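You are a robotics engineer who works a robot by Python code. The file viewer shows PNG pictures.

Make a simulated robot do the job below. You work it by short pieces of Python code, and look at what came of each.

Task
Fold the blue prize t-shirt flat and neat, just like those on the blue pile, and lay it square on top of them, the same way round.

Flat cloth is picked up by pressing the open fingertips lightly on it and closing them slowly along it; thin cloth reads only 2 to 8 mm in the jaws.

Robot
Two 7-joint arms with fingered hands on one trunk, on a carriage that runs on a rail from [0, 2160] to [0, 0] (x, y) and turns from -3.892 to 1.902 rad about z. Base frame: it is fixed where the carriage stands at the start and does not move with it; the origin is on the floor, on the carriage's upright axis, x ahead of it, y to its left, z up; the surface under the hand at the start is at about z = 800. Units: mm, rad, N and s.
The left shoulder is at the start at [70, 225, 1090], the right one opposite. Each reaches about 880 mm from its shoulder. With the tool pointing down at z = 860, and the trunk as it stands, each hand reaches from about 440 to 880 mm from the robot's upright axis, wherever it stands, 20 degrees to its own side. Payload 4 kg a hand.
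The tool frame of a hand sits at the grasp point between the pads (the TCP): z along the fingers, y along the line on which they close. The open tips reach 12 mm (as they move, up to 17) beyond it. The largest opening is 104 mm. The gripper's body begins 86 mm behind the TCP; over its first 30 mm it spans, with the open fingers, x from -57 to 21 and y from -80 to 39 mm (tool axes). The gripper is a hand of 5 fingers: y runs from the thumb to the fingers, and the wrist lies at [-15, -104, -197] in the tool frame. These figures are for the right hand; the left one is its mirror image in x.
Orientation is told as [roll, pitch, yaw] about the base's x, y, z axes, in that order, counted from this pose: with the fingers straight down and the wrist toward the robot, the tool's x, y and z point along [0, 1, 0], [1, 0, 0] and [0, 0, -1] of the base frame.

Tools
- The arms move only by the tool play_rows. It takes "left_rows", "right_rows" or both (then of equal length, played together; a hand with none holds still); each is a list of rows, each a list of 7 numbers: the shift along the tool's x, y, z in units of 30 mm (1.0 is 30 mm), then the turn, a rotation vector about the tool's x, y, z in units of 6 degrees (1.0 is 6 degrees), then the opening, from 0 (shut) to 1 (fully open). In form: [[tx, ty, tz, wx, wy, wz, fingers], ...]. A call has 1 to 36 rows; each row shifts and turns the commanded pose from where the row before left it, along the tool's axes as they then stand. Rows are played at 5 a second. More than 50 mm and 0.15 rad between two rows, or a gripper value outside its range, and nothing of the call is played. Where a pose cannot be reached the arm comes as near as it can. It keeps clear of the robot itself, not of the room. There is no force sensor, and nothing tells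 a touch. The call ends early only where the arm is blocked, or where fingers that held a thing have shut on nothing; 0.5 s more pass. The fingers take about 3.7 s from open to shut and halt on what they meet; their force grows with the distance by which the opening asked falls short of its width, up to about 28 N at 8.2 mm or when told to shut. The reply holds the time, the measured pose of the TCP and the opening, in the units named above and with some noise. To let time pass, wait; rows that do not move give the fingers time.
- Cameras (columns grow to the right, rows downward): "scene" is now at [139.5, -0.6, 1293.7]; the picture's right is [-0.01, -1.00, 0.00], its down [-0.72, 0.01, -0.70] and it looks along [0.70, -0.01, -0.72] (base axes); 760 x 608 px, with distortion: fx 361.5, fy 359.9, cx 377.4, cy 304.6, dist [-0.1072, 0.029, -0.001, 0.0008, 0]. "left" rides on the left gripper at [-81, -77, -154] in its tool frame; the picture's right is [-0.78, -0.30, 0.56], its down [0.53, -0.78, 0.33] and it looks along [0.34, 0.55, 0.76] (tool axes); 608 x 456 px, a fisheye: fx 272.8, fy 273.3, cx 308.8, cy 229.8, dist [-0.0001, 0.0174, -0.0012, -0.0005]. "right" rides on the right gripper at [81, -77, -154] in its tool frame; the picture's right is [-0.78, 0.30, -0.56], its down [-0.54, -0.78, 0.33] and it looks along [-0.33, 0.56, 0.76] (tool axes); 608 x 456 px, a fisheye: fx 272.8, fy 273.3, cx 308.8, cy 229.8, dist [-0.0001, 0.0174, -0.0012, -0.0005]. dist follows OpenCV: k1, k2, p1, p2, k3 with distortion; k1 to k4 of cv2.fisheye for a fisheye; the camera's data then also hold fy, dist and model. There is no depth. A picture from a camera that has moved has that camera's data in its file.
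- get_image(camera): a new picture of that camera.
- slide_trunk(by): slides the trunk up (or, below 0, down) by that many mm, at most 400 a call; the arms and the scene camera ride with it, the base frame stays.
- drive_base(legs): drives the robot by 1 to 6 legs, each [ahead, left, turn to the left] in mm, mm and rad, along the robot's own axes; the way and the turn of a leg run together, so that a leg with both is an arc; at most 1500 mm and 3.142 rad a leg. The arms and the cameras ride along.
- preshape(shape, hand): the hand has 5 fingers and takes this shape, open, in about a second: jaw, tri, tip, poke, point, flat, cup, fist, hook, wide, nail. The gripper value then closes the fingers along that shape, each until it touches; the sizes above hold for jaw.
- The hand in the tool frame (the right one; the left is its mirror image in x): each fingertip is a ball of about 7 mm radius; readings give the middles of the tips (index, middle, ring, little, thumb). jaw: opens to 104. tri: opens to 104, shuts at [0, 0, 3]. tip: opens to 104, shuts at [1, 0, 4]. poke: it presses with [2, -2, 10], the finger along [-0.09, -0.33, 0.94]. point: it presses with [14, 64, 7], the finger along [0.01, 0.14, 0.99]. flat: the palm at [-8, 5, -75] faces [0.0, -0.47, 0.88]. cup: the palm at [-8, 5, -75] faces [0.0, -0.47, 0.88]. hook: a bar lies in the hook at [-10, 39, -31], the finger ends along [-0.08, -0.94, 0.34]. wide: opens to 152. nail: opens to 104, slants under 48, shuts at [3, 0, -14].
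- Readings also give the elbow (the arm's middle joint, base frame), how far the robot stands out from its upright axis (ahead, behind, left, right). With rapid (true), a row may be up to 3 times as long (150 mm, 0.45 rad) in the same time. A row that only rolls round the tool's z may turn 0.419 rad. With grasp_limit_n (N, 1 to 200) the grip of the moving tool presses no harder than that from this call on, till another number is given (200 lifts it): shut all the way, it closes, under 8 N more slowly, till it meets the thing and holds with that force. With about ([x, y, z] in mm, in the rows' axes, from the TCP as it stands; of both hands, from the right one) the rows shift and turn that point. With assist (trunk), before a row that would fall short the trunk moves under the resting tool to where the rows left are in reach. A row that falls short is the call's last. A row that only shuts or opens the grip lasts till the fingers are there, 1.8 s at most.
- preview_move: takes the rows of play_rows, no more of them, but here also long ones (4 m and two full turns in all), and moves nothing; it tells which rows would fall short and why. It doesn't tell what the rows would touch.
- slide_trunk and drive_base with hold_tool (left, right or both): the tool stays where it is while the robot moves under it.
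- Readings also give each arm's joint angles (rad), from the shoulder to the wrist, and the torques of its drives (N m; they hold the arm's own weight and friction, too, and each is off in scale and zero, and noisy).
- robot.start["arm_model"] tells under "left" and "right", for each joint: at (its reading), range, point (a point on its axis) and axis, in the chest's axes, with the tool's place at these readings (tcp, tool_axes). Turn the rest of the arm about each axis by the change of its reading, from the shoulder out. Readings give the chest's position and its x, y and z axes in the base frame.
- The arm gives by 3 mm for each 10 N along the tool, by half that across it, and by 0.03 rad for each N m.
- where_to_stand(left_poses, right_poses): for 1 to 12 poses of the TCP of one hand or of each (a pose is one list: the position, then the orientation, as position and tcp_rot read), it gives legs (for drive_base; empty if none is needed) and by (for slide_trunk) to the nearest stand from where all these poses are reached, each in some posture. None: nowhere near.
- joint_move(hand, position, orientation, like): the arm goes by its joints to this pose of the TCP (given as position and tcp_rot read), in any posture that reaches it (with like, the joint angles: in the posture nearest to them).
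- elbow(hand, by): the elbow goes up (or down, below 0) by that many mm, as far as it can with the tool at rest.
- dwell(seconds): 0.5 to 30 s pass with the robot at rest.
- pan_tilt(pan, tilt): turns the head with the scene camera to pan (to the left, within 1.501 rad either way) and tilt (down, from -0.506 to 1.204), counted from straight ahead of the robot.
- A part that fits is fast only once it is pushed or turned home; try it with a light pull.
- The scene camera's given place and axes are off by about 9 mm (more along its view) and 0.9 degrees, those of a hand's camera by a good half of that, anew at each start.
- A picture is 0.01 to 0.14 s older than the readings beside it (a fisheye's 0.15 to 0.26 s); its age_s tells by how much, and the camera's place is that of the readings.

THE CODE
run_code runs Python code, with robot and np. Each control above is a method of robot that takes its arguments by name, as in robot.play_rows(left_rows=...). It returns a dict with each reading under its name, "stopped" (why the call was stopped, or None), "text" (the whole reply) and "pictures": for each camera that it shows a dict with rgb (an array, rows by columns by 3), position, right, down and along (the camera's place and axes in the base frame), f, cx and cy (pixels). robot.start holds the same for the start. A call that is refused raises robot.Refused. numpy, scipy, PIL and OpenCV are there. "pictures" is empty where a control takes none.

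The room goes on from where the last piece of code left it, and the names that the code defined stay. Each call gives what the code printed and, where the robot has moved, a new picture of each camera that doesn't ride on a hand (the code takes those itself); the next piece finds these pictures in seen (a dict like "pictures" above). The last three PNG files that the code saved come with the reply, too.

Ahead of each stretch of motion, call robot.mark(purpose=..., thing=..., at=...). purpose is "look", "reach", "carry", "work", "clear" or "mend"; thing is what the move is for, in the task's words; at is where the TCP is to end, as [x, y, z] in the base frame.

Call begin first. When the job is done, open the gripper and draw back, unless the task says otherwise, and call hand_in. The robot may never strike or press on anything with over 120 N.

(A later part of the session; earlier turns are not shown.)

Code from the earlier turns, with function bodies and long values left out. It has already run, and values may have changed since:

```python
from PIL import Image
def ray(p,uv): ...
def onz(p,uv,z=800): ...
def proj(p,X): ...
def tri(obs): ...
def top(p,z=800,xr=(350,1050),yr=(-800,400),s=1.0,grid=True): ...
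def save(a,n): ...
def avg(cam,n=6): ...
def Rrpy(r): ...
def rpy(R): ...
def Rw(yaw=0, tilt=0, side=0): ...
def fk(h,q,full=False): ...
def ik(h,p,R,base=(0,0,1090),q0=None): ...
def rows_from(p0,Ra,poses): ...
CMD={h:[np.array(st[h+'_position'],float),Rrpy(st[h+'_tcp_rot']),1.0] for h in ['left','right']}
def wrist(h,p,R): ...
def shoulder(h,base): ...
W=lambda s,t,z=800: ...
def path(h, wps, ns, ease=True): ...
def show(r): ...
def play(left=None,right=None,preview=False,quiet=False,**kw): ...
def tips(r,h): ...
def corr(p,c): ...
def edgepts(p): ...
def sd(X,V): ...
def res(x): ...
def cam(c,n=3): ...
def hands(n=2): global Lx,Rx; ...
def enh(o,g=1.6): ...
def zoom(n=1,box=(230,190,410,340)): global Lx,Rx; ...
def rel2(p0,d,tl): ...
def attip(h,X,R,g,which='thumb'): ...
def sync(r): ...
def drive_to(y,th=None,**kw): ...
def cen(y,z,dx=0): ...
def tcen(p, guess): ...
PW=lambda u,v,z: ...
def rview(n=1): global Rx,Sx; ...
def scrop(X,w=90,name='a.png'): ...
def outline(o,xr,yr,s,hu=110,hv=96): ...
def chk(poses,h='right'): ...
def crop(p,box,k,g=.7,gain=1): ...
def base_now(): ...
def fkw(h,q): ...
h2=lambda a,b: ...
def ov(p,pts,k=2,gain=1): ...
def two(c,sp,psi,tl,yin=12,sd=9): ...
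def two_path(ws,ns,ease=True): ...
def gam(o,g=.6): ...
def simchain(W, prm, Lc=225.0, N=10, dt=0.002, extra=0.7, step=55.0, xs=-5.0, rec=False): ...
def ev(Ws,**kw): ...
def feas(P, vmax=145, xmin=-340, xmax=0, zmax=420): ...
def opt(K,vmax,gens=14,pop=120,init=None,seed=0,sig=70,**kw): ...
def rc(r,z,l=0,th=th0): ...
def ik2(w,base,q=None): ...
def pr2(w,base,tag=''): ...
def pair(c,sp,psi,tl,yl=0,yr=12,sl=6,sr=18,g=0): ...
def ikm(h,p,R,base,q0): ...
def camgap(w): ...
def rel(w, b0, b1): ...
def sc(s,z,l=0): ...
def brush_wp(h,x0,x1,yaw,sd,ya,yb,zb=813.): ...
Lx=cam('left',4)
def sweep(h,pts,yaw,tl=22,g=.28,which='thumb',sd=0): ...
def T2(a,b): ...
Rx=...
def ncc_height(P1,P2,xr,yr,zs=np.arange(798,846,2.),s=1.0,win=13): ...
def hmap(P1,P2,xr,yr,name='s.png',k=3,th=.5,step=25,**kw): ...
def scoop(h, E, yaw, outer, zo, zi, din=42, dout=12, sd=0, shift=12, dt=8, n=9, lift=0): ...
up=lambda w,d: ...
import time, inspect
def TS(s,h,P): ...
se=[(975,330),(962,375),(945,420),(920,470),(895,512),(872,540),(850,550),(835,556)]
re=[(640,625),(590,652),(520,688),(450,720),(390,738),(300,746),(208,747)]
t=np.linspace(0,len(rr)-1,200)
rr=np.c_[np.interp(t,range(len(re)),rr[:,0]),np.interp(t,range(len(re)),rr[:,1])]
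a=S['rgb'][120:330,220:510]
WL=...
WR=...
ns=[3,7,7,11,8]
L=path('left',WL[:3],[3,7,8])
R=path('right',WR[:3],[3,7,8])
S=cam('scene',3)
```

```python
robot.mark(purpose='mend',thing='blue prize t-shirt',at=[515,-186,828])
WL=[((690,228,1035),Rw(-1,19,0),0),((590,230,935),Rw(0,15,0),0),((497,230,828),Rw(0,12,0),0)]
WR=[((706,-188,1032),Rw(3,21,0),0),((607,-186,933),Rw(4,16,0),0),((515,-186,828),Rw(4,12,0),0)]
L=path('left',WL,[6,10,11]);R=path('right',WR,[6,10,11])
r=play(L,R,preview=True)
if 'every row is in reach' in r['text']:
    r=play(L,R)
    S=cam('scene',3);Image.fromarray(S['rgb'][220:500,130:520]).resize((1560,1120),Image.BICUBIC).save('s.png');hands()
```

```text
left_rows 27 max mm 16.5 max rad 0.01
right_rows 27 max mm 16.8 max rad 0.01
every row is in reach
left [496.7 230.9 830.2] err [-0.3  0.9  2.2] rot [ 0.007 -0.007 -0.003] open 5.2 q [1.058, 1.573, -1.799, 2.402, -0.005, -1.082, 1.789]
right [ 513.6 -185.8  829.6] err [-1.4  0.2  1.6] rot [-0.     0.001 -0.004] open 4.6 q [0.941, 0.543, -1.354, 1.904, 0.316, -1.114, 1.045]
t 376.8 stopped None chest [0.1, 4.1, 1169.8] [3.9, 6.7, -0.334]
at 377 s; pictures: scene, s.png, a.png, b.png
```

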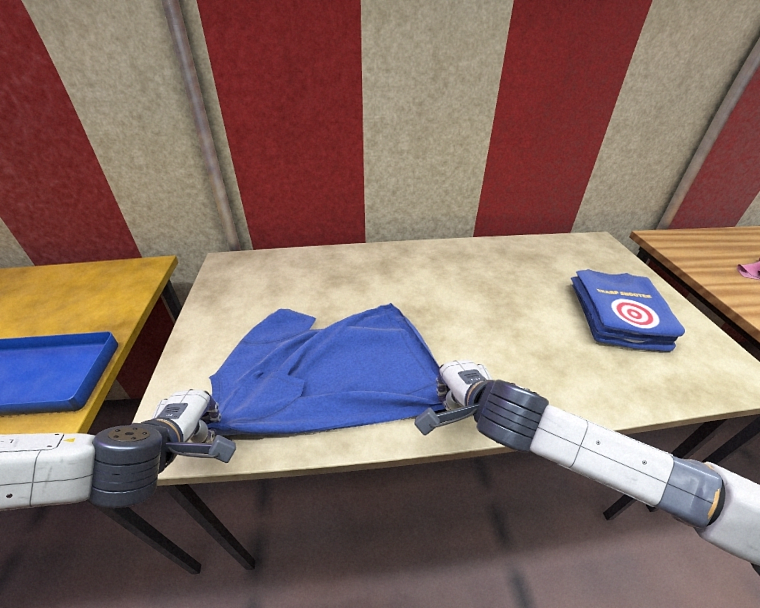

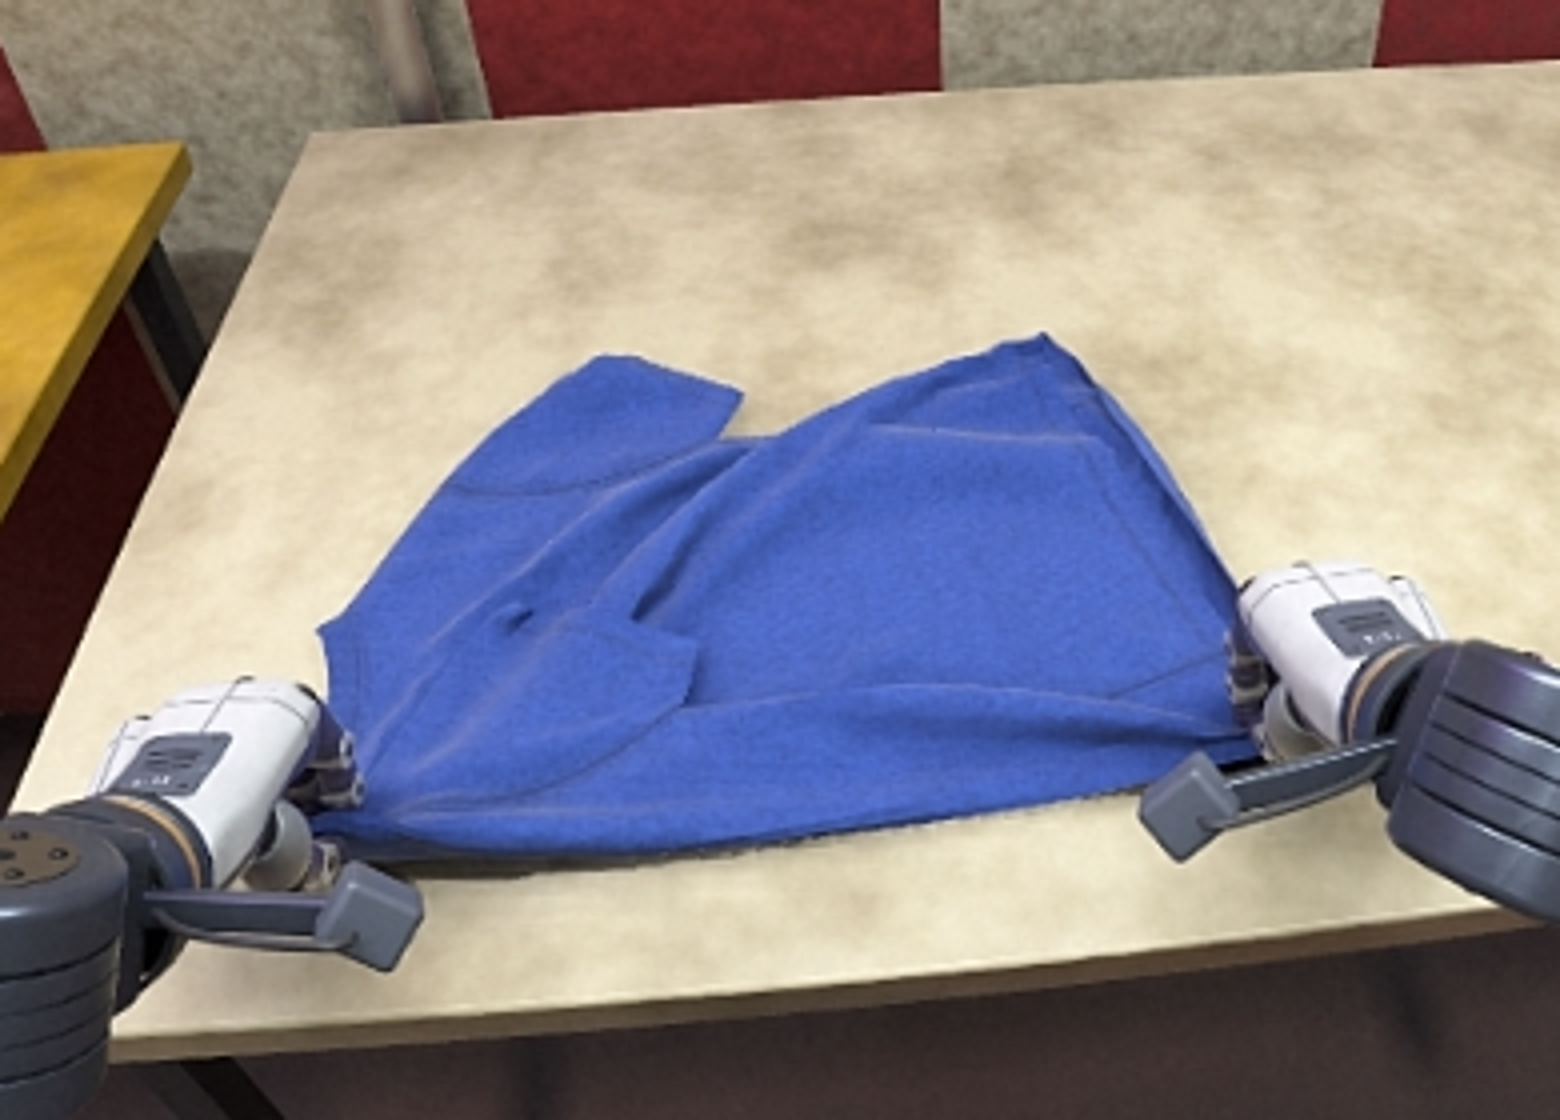

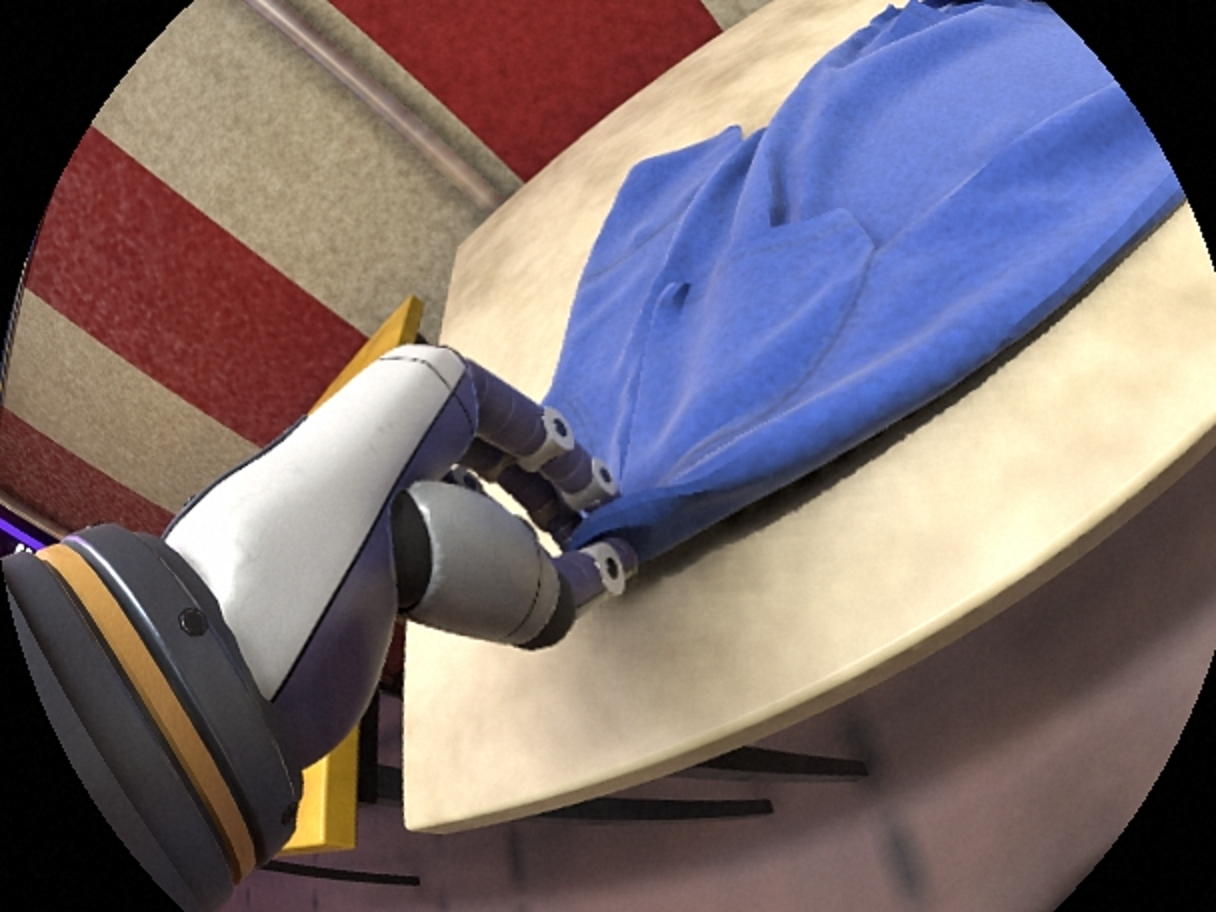

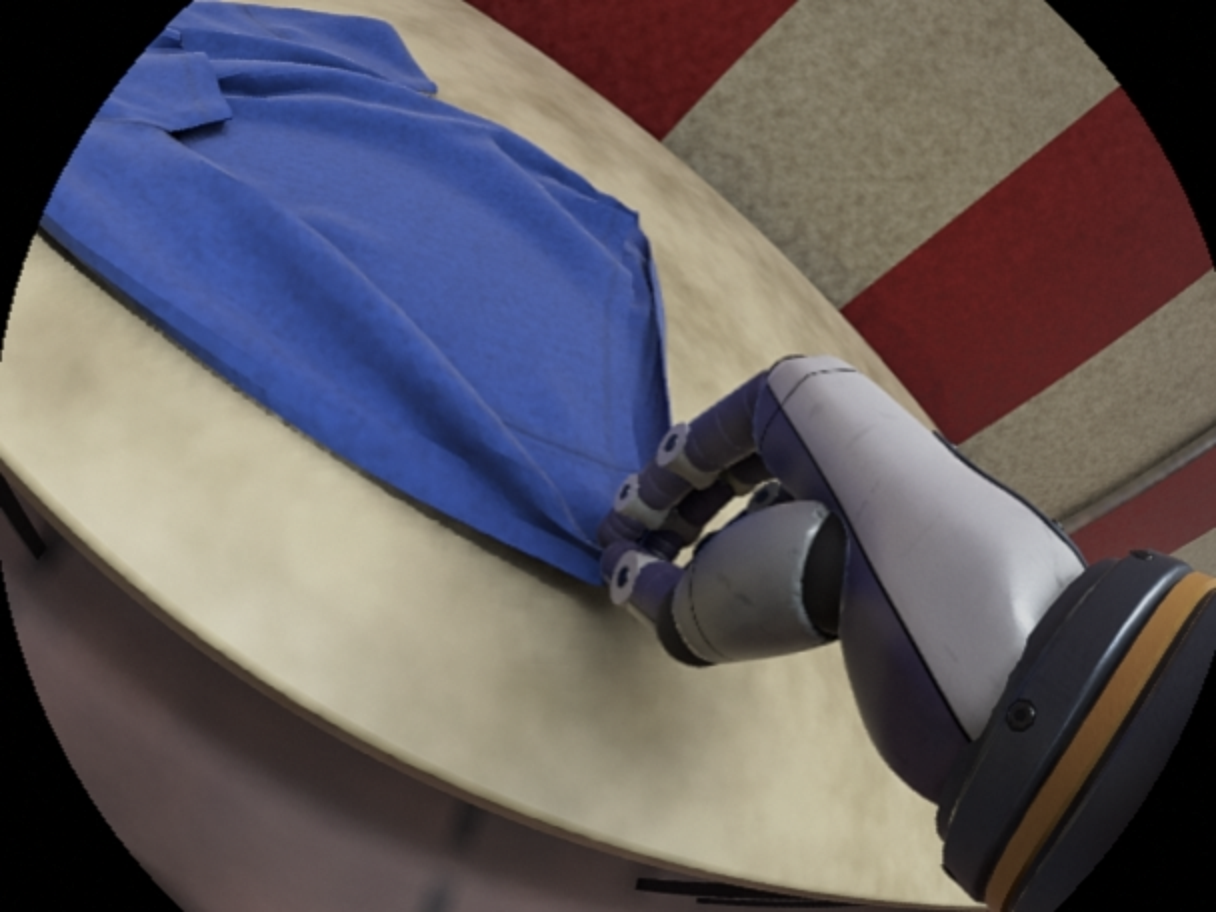

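```python
save(top(S,806,(430,900),(-300,350),2.2),'s.png')
Z,C=hmap(Rx,Lx,(470,860),(-230,290),name='a.png',k=3)
```

```text
at 377 s; pictures: s.png, a.png
```

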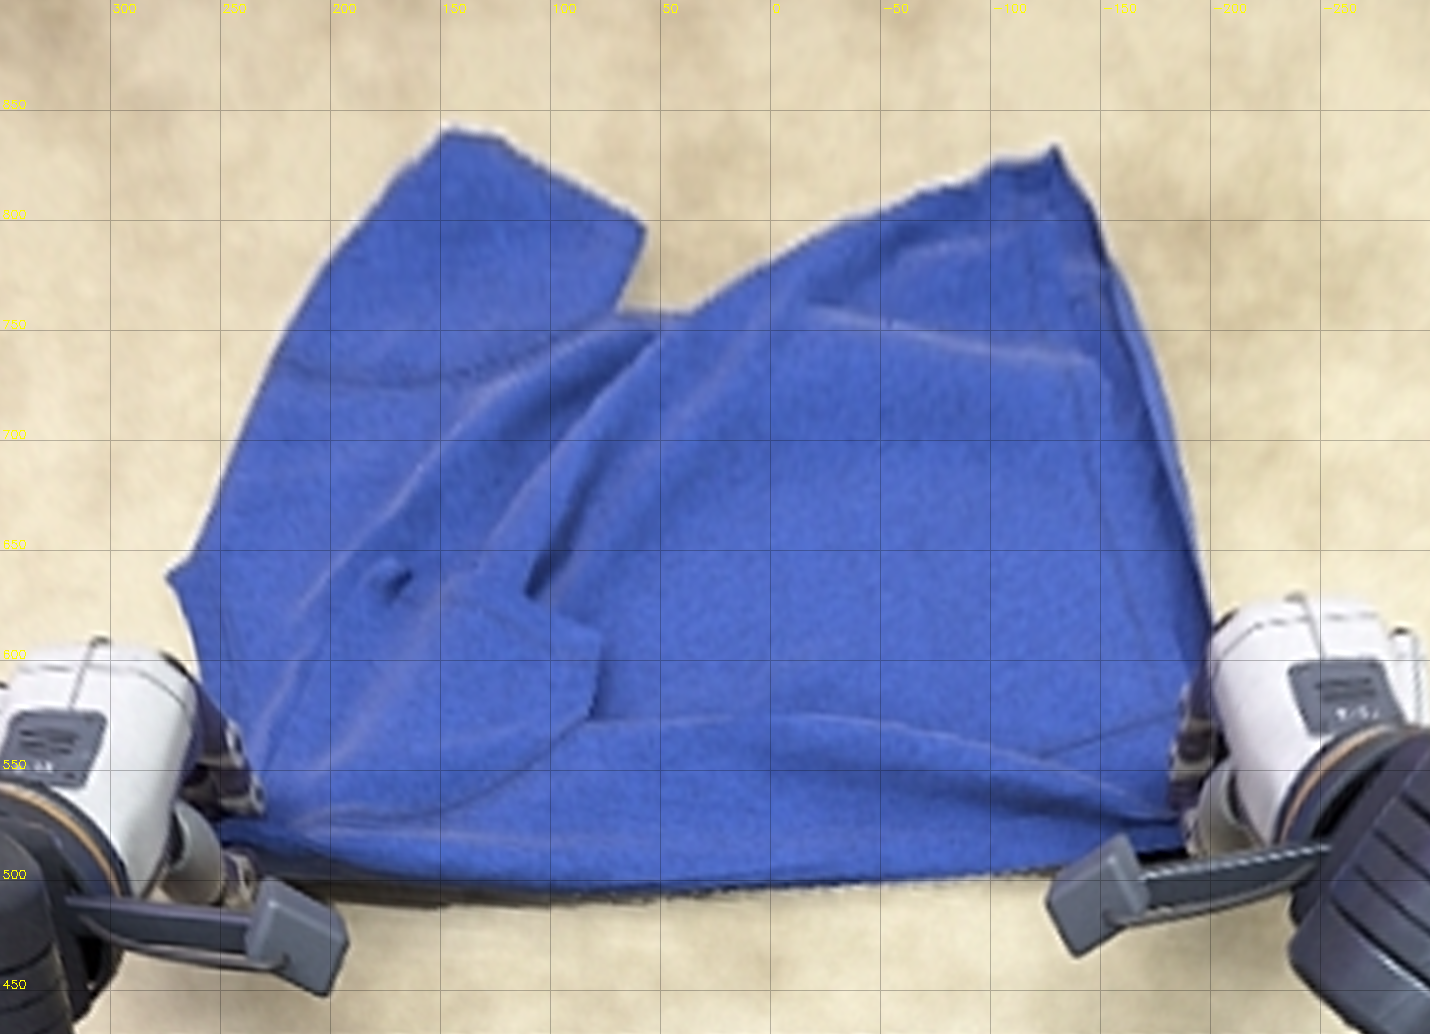

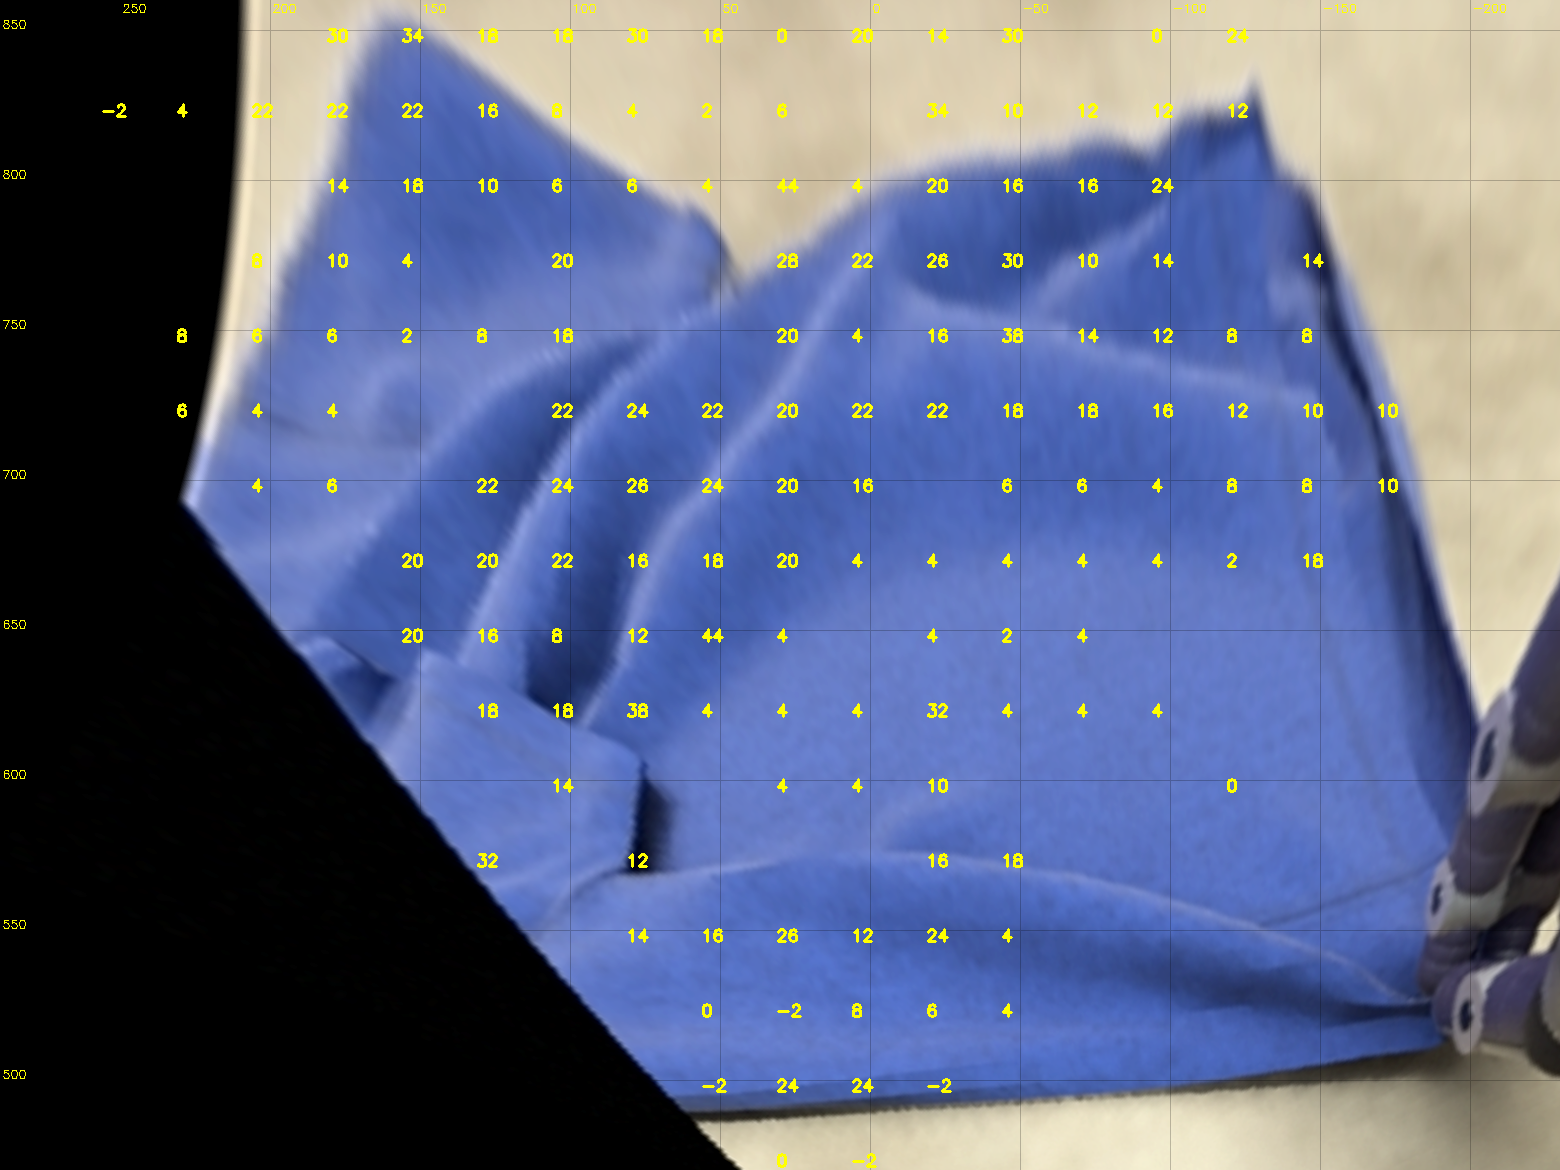

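```python
l0=CMD['left'][0];r0=CMD['right'][0]
WL=[(l0+[-3,0,-4],Rw(0,12,0),.12),(l0+[-5,0,-2],Rw(0,12,0),.3),(l0+[0,0,45],Rw(0,10,0),.36),((660,190,920),Rw(-12,6,0),.42),((805,135,890),Rw(-25,2,0),.42)]
WR=[(r0+[-3,0,-4],Rw(4,12,0),.12),(r0+[-5,0,-2],Rw(4,12,0),.3),(r0+[0,0,45],Rw(4,10,0),.36),((660,-160,920),Rw(10,6,0),.42),((785,-125,890),Rw(15,2,0),.42)]
ns=[3,4,4,6,6]
L=path('left',WL,ns);R=path('right',WR,ns)
r=play(L,R,preview=True)
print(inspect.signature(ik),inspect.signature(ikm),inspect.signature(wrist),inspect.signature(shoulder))
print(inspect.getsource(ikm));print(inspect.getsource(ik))
```

```text
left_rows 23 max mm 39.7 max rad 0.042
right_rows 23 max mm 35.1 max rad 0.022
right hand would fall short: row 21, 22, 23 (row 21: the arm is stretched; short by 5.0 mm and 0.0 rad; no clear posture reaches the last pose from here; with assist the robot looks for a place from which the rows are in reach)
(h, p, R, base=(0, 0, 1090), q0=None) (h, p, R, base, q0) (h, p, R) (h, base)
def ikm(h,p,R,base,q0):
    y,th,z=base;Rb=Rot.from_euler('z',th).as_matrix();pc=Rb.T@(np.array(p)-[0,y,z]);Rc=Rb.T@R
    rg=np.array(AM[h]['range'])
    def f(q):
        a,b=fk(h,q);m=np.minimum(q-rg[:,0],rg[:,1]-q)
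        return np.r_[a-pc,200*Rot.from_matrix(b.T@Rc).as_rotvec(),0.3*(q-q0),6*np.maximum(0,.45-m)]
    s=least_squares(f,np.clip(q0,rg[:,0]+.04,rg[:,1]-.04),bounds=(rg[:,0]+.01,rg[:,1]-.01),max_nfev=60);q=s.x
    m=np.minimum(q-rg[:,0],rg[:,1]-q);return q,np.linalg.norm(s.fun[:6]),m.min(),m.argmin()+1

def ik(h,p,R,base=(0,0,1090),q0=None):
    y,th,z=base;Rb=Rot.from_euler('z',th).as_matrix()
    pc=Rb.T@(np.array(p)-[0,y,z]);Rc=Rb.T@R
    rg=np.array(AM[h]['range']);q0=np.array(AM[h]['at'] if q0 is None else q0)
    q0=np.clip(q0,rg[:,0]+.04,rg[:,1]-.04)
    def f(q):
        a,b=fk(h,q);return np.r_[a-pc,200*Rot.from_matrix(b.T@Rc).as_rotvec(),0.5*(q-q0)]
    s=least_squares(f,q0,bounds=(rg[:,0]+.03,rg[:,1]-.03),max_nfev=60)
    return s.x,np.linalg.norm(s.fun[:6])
at 377 s; pictures: scene
```

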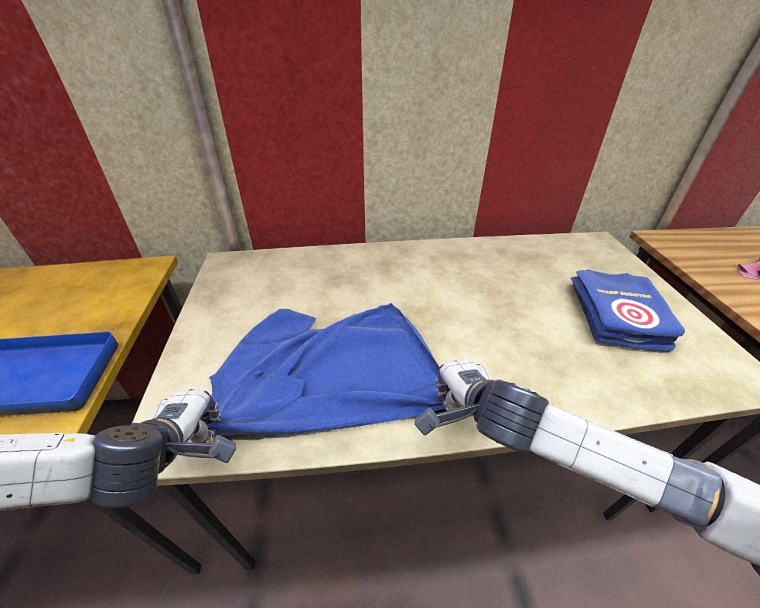

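```python
WL=[((482,228,826),Rw(0,9,0),0)]
WR=[((468,-189,826),Rw(2,9,0),0)]
L=path('left',WL,[7]);R=path('right',WR,[7])
r=play(L,R,preview=True)
for th in [-.33,-.25,-.15,-.1,-.05,0]:
    b=(6,th,1070)
    print(th,[round(float(np.linalg.norm(wrist(h,np.array(p,float),Rr)-shoulder(h,b)))) for h,p,Rr in [('left',(800,115,810),Rw(-25,2)),('left',(830,125,815),Rw(-25,8)),('right',(765,-135,810),Rw(12,0)),('right',(765,-200,815),Rw(0,8))]])
```

```text
left_rows 7 max mm 2.6 max rad 0.009
right_rows 7 max mm 8.0 max rad 0.011
every row is in reach
-0.33 [571, 584, 679, 646]
-0.25 [587, 599, 660, 627]
-0.15 [608, 620, 636, 604]
-0.1 [619, 631, 625, 592]
-0.05 [630, 642, 613, 581]
0 [642, 653, 602, 569]
at 377 s; pictures: scene
```

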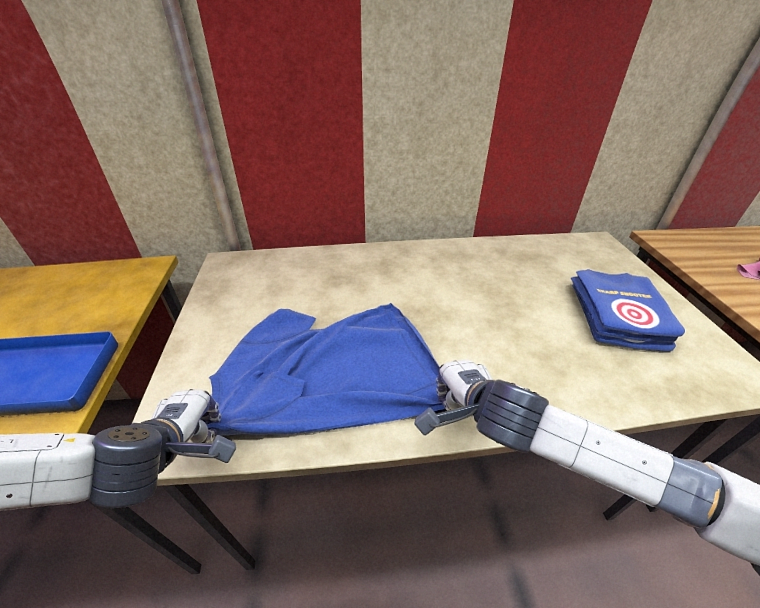

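```python
robot.mark(purpose='work',thing='blue prize t-shirt',at=[468,-189,826])
r=play(L,R)
S=cam('scene',3);save(top(S,806,(400,880),(-300,350),2.2),'s.png');hands()
```

```text
left [481.9 229.  828.1] err [-0.1  1.   2.1] rot [ 0.003 -0.005 -0.002] open 5.2 q [1.056, 1.585, -1.792, 2.426, 0.059, -1.082, 1.758]
right [ 466.3 -188.6  827.6] err [-1.7  0.4  1.6] rot [0.004 0.003 0.003] open 4.6 q [0.897, 0.602, -1.349, 2.044, 0.316, -1.223, 1.084]
t 379.0 stopped None chest [-0.2, 4.1, 1169.8] [3.9, 6.7, -0.334]
at 380 s; pictures: scene, s.png, a.png, b.png
```

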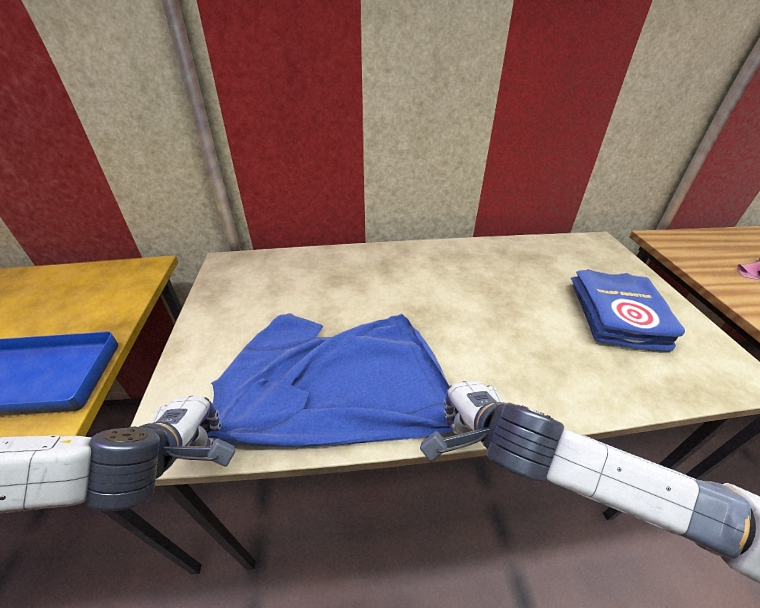

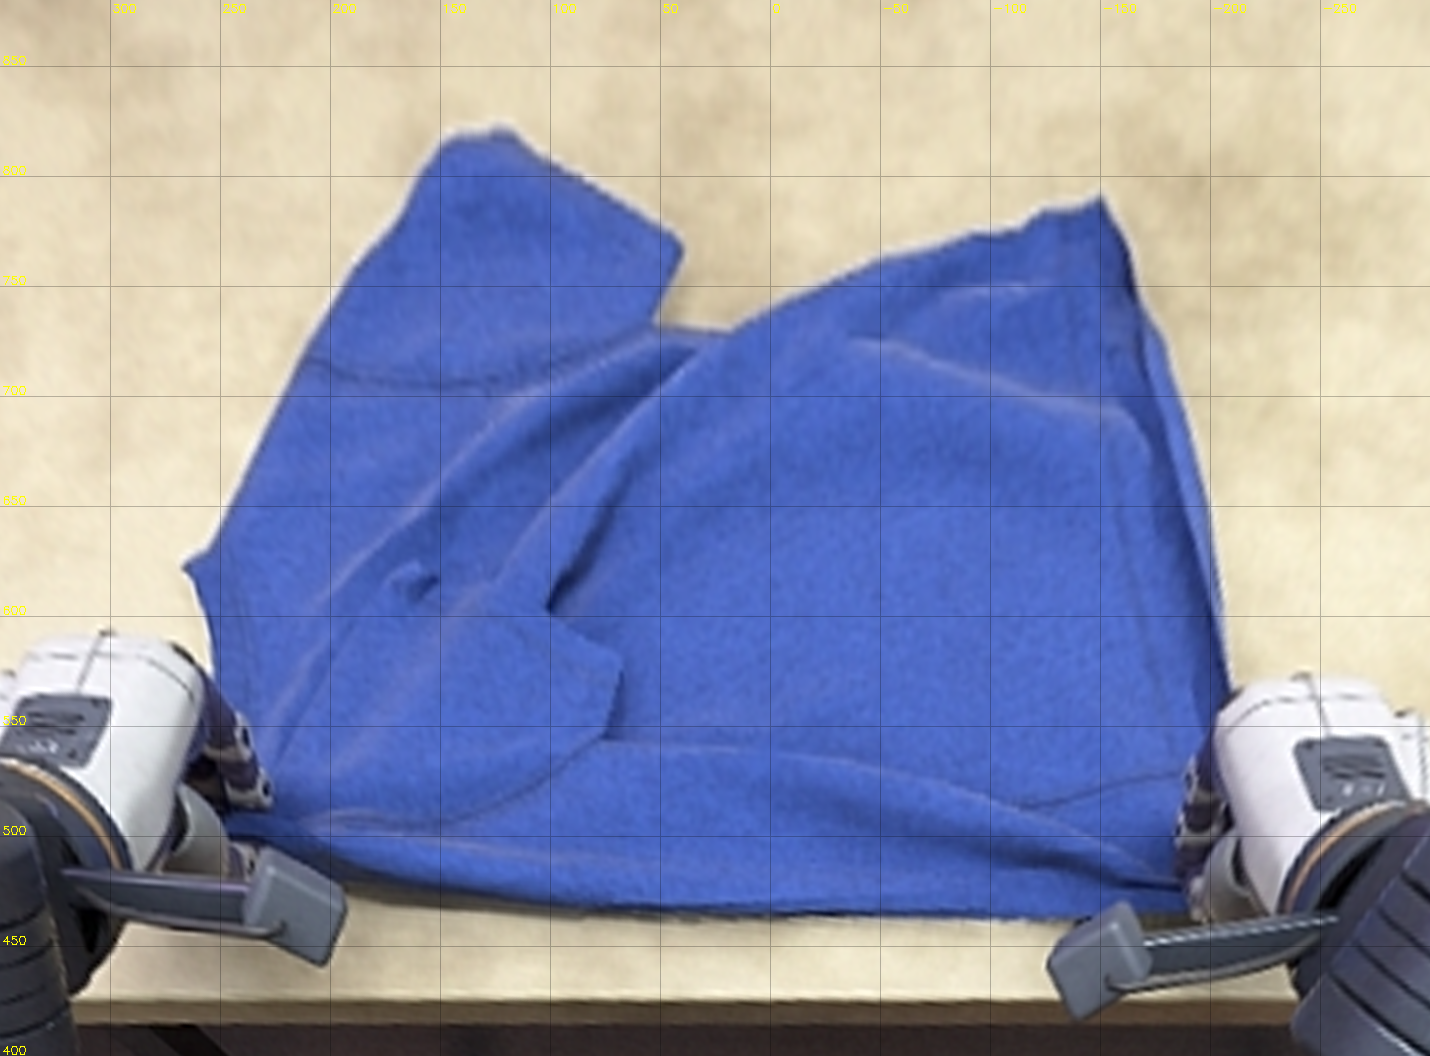

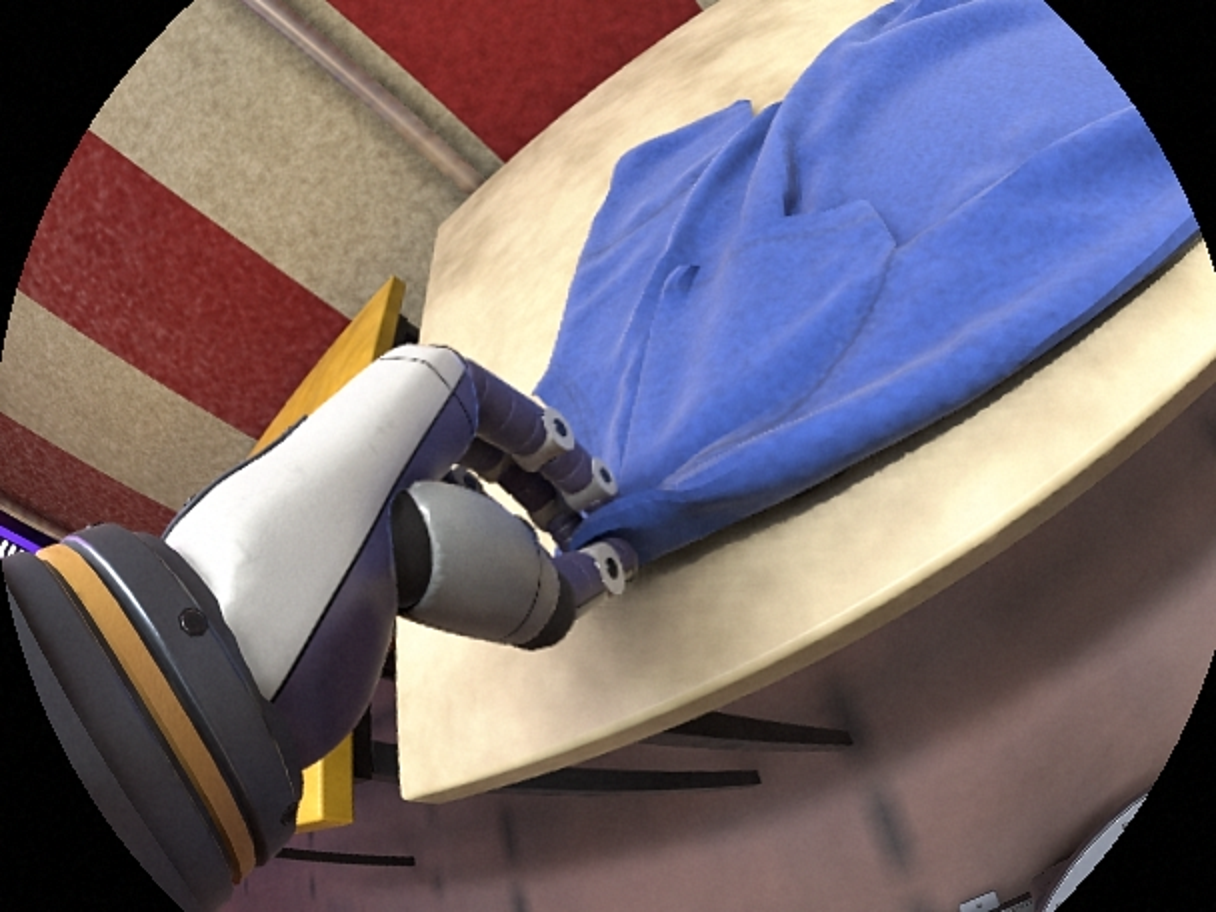

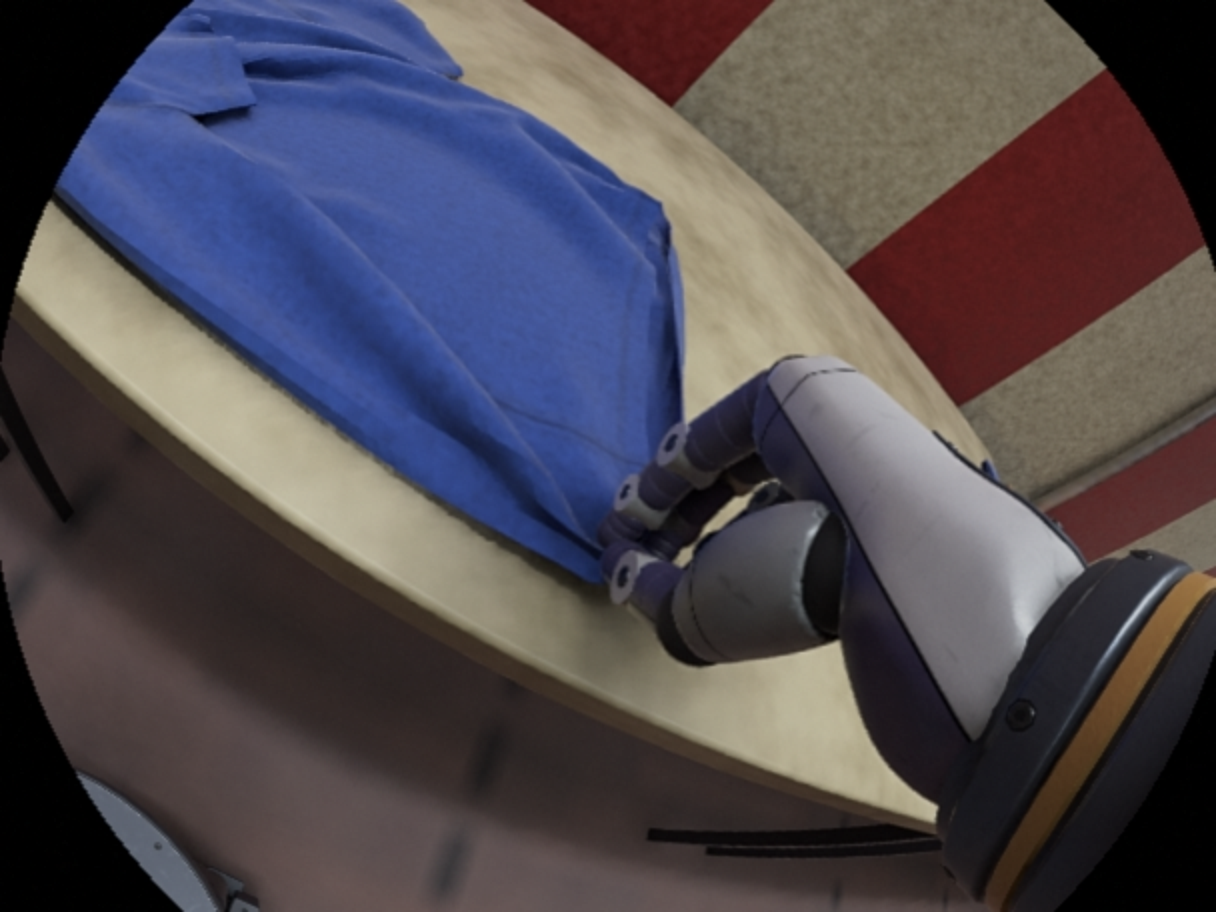

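```python
l0=CMD['left'][0]
WL=[(l0+[-3,0,-3],Rw(0,9,0),.12),(l0+[-6,0,-1],Rw(0,9,0),.3),(l0+[-2,0,45],Rw(0,8,0),.36),((640,185,915),Rw(-15,5,0),.42),((775,115,880),Rw(-30,2,0),.42)]
L=path('left',WL,[3,4,4,6,6])
print(chk(L,'left'))
robot.mark(purpose='reach',thing='far sleeve of the blue t-shirt',at=[775,115,880])
r=play(left=L)
S=cam('scene',3);save(top(S,806,(400,880),(-300,350),2.2),'s.png');hands()
```

```text
every row is in reach
left [774.  116.2 882.3] err [-1.   1.2  2.3] rot [ 0.007 -0.002 -0.   ] open 42.6 q [1.333, 0.927, -1.471, 1.281, 1.307, -0.777, 0.234]
right [ 466.8 -188.5  827.9] err [-1.2  0.5  1.9] rot [0.003 0.003 0.004] open 4.6 q [0.901, 0.602, -1.349, 2.044, 0.319, -1.225, 1.084]
t 385.8 stopped None chest [-0.0, 4.1, 1169.0] [3.9, 6.7, -0.334]
at 386 s; pictures: scene, s.png, a.png, b.png
```

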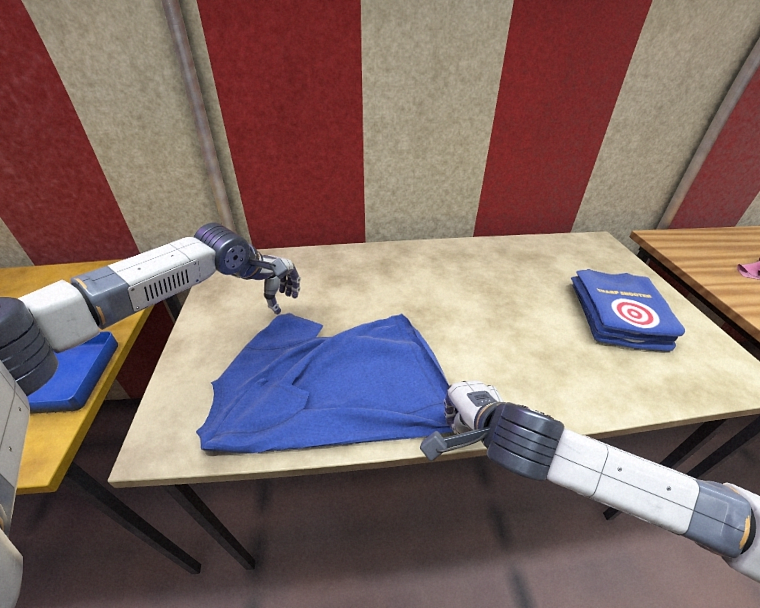

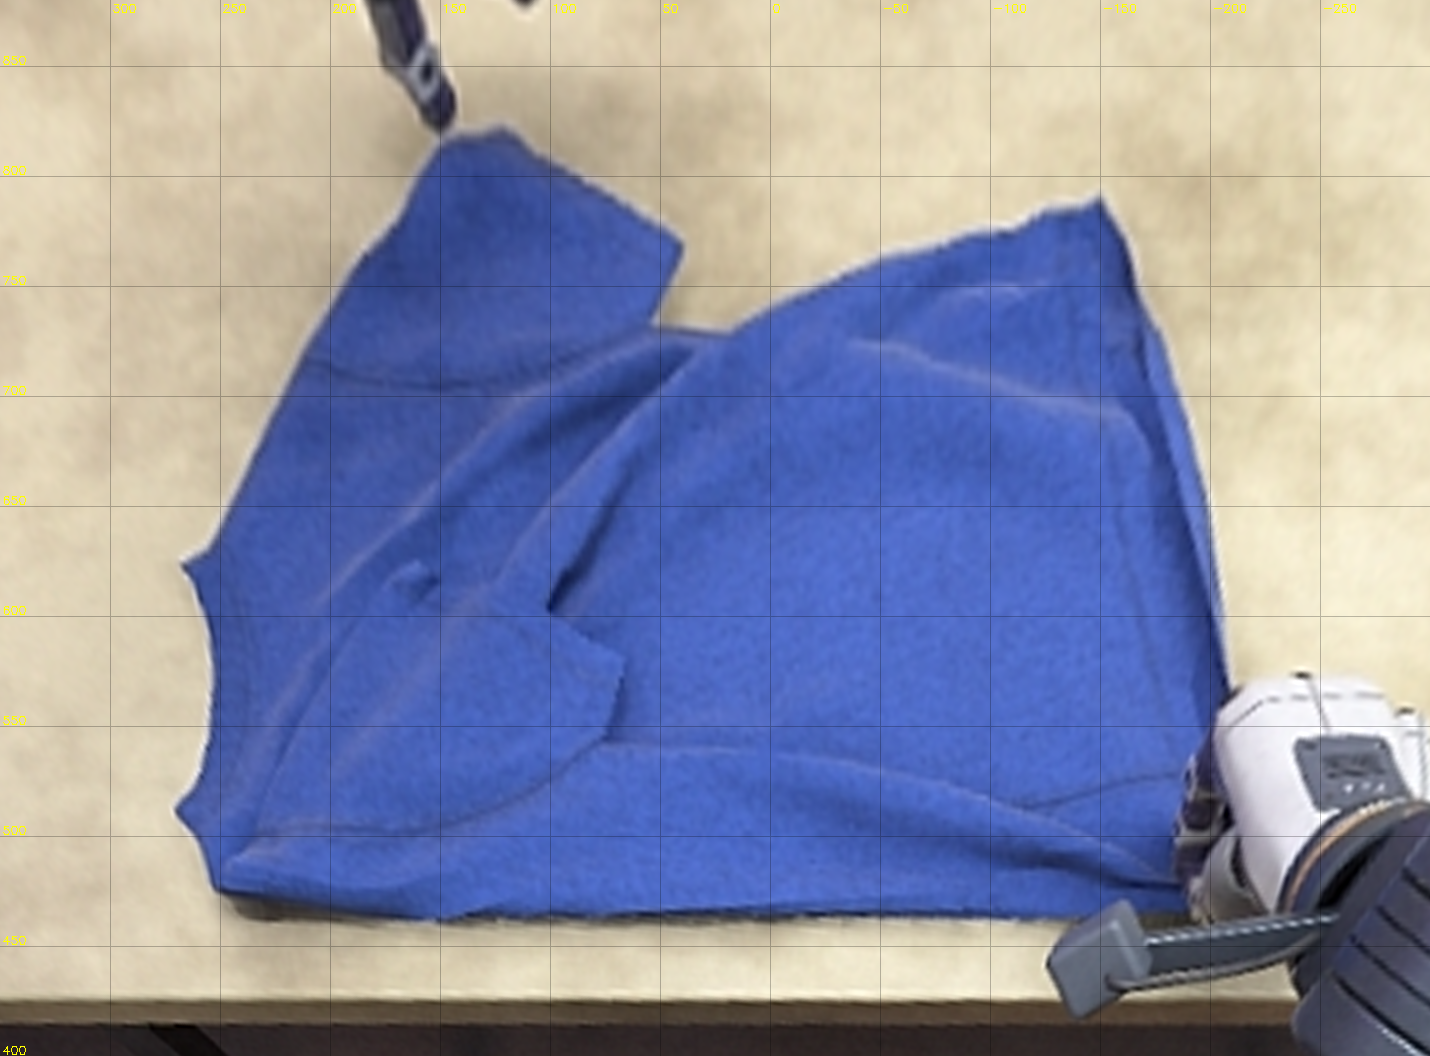

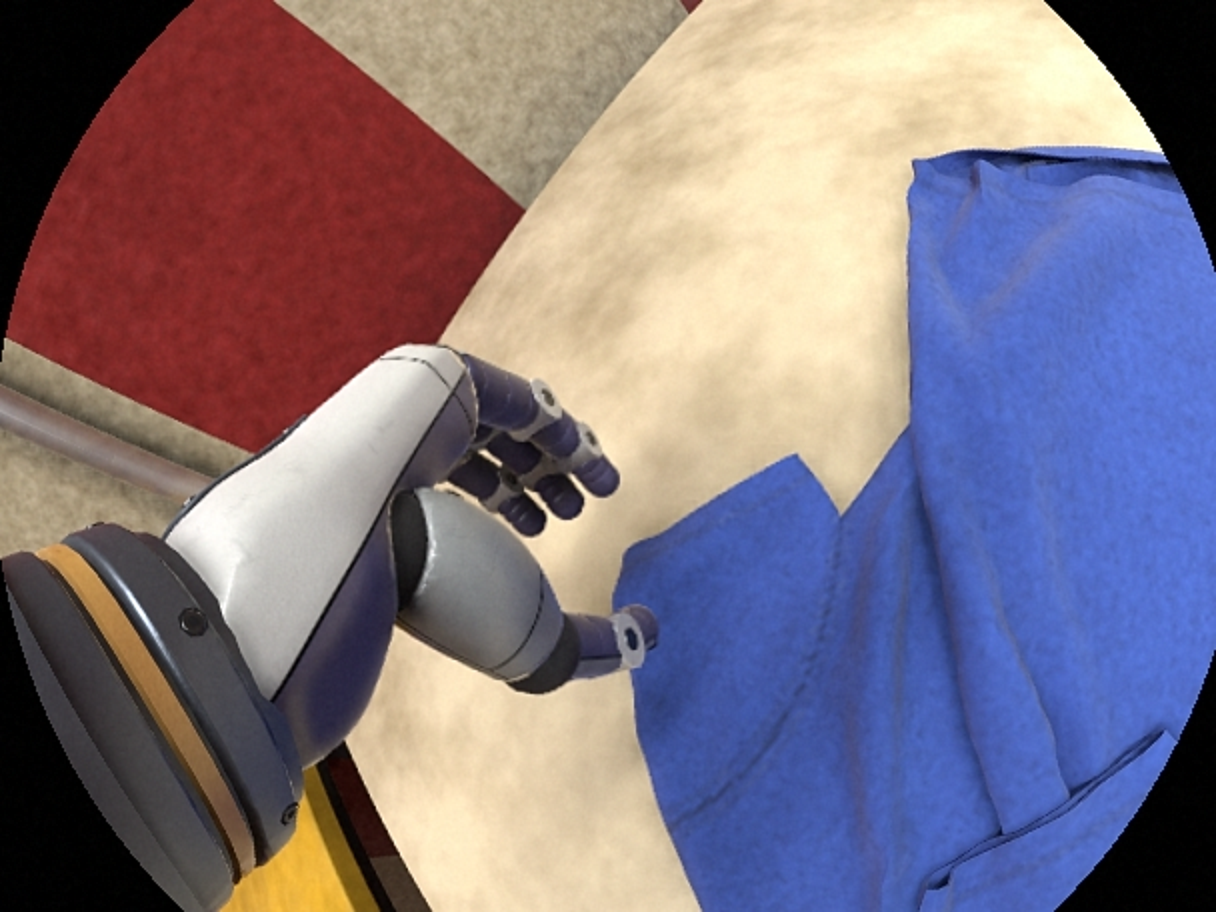

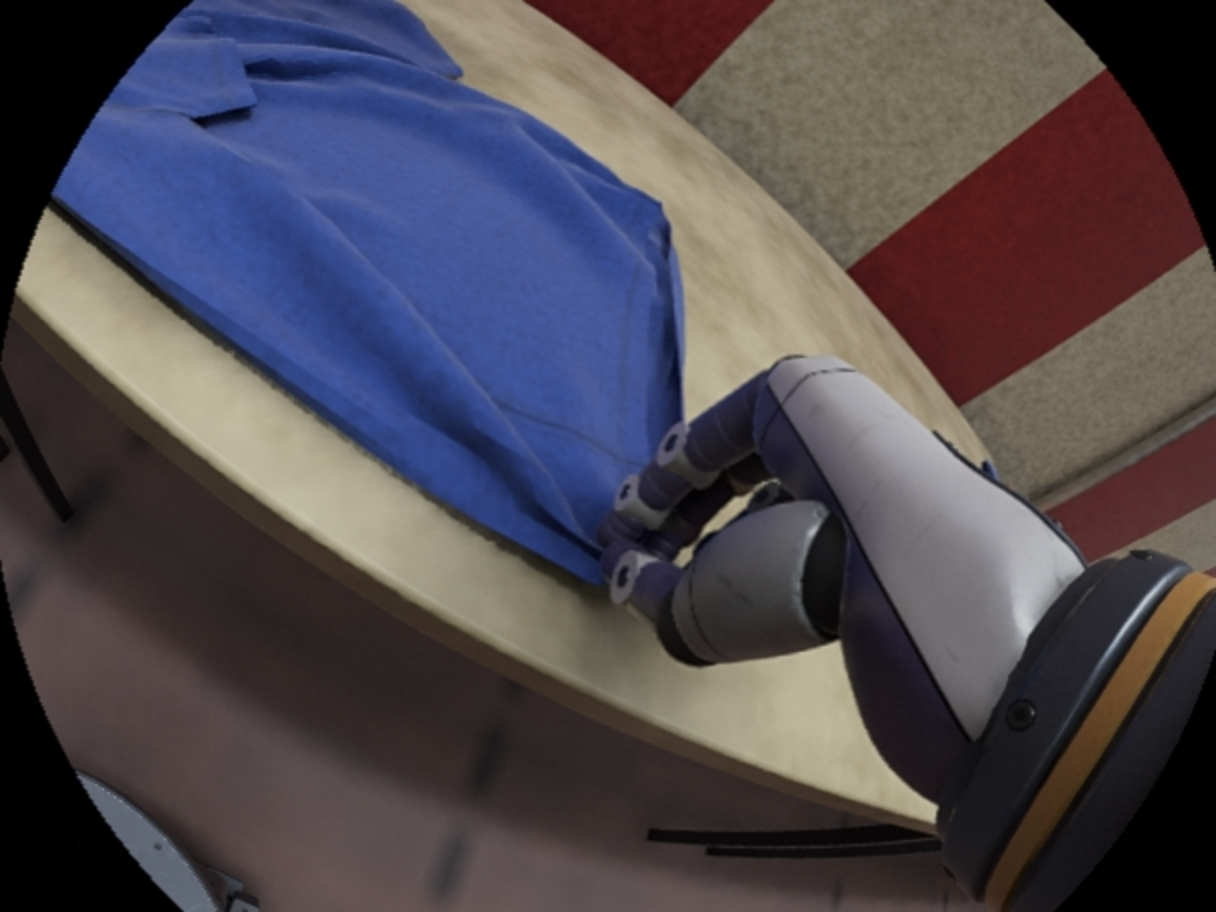

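```python
Z,C=hmap(Lx,S,(600,860),(-200,240),name='a.png',k=3,step=20)
print('cuff low',TS((2*322,2*326),(796,454),Lx))
def sp(x,y,z=806): return (proj(S,np.array([[x,y,z]],float))[0]*2)
for nm,xy,h in [('cuff low',(768,39),(796,454)),('cuff top',(822,119),(625,552)),('armpit',(732,53),(841,517)),('hem',(791,-151),(914,160)),('notch',(730,17),(911,425))]:
    print(nm,TS(sp(*xy),h,Lx))
Image.fromarray(Lx['rgb'][60:456,280:608]).resize((328*3,396*3),Image.BICUBIC).save('b.png')
```

```text
cuff low (array([768.,  41., 804.]), 0.4)
cuff low (array([768.,  40., 804.]), 1.6)
cuff top (array([819., 122., 808.]), 3.7)
armpit (array([734.,  55., 802.]), 2.2)
hem (array([ 785., -149.,  810.]), 1.4)
notch (array([718.,  14., 820.]), 2.3)
at 386 s; pictures: a.png, b.png
```

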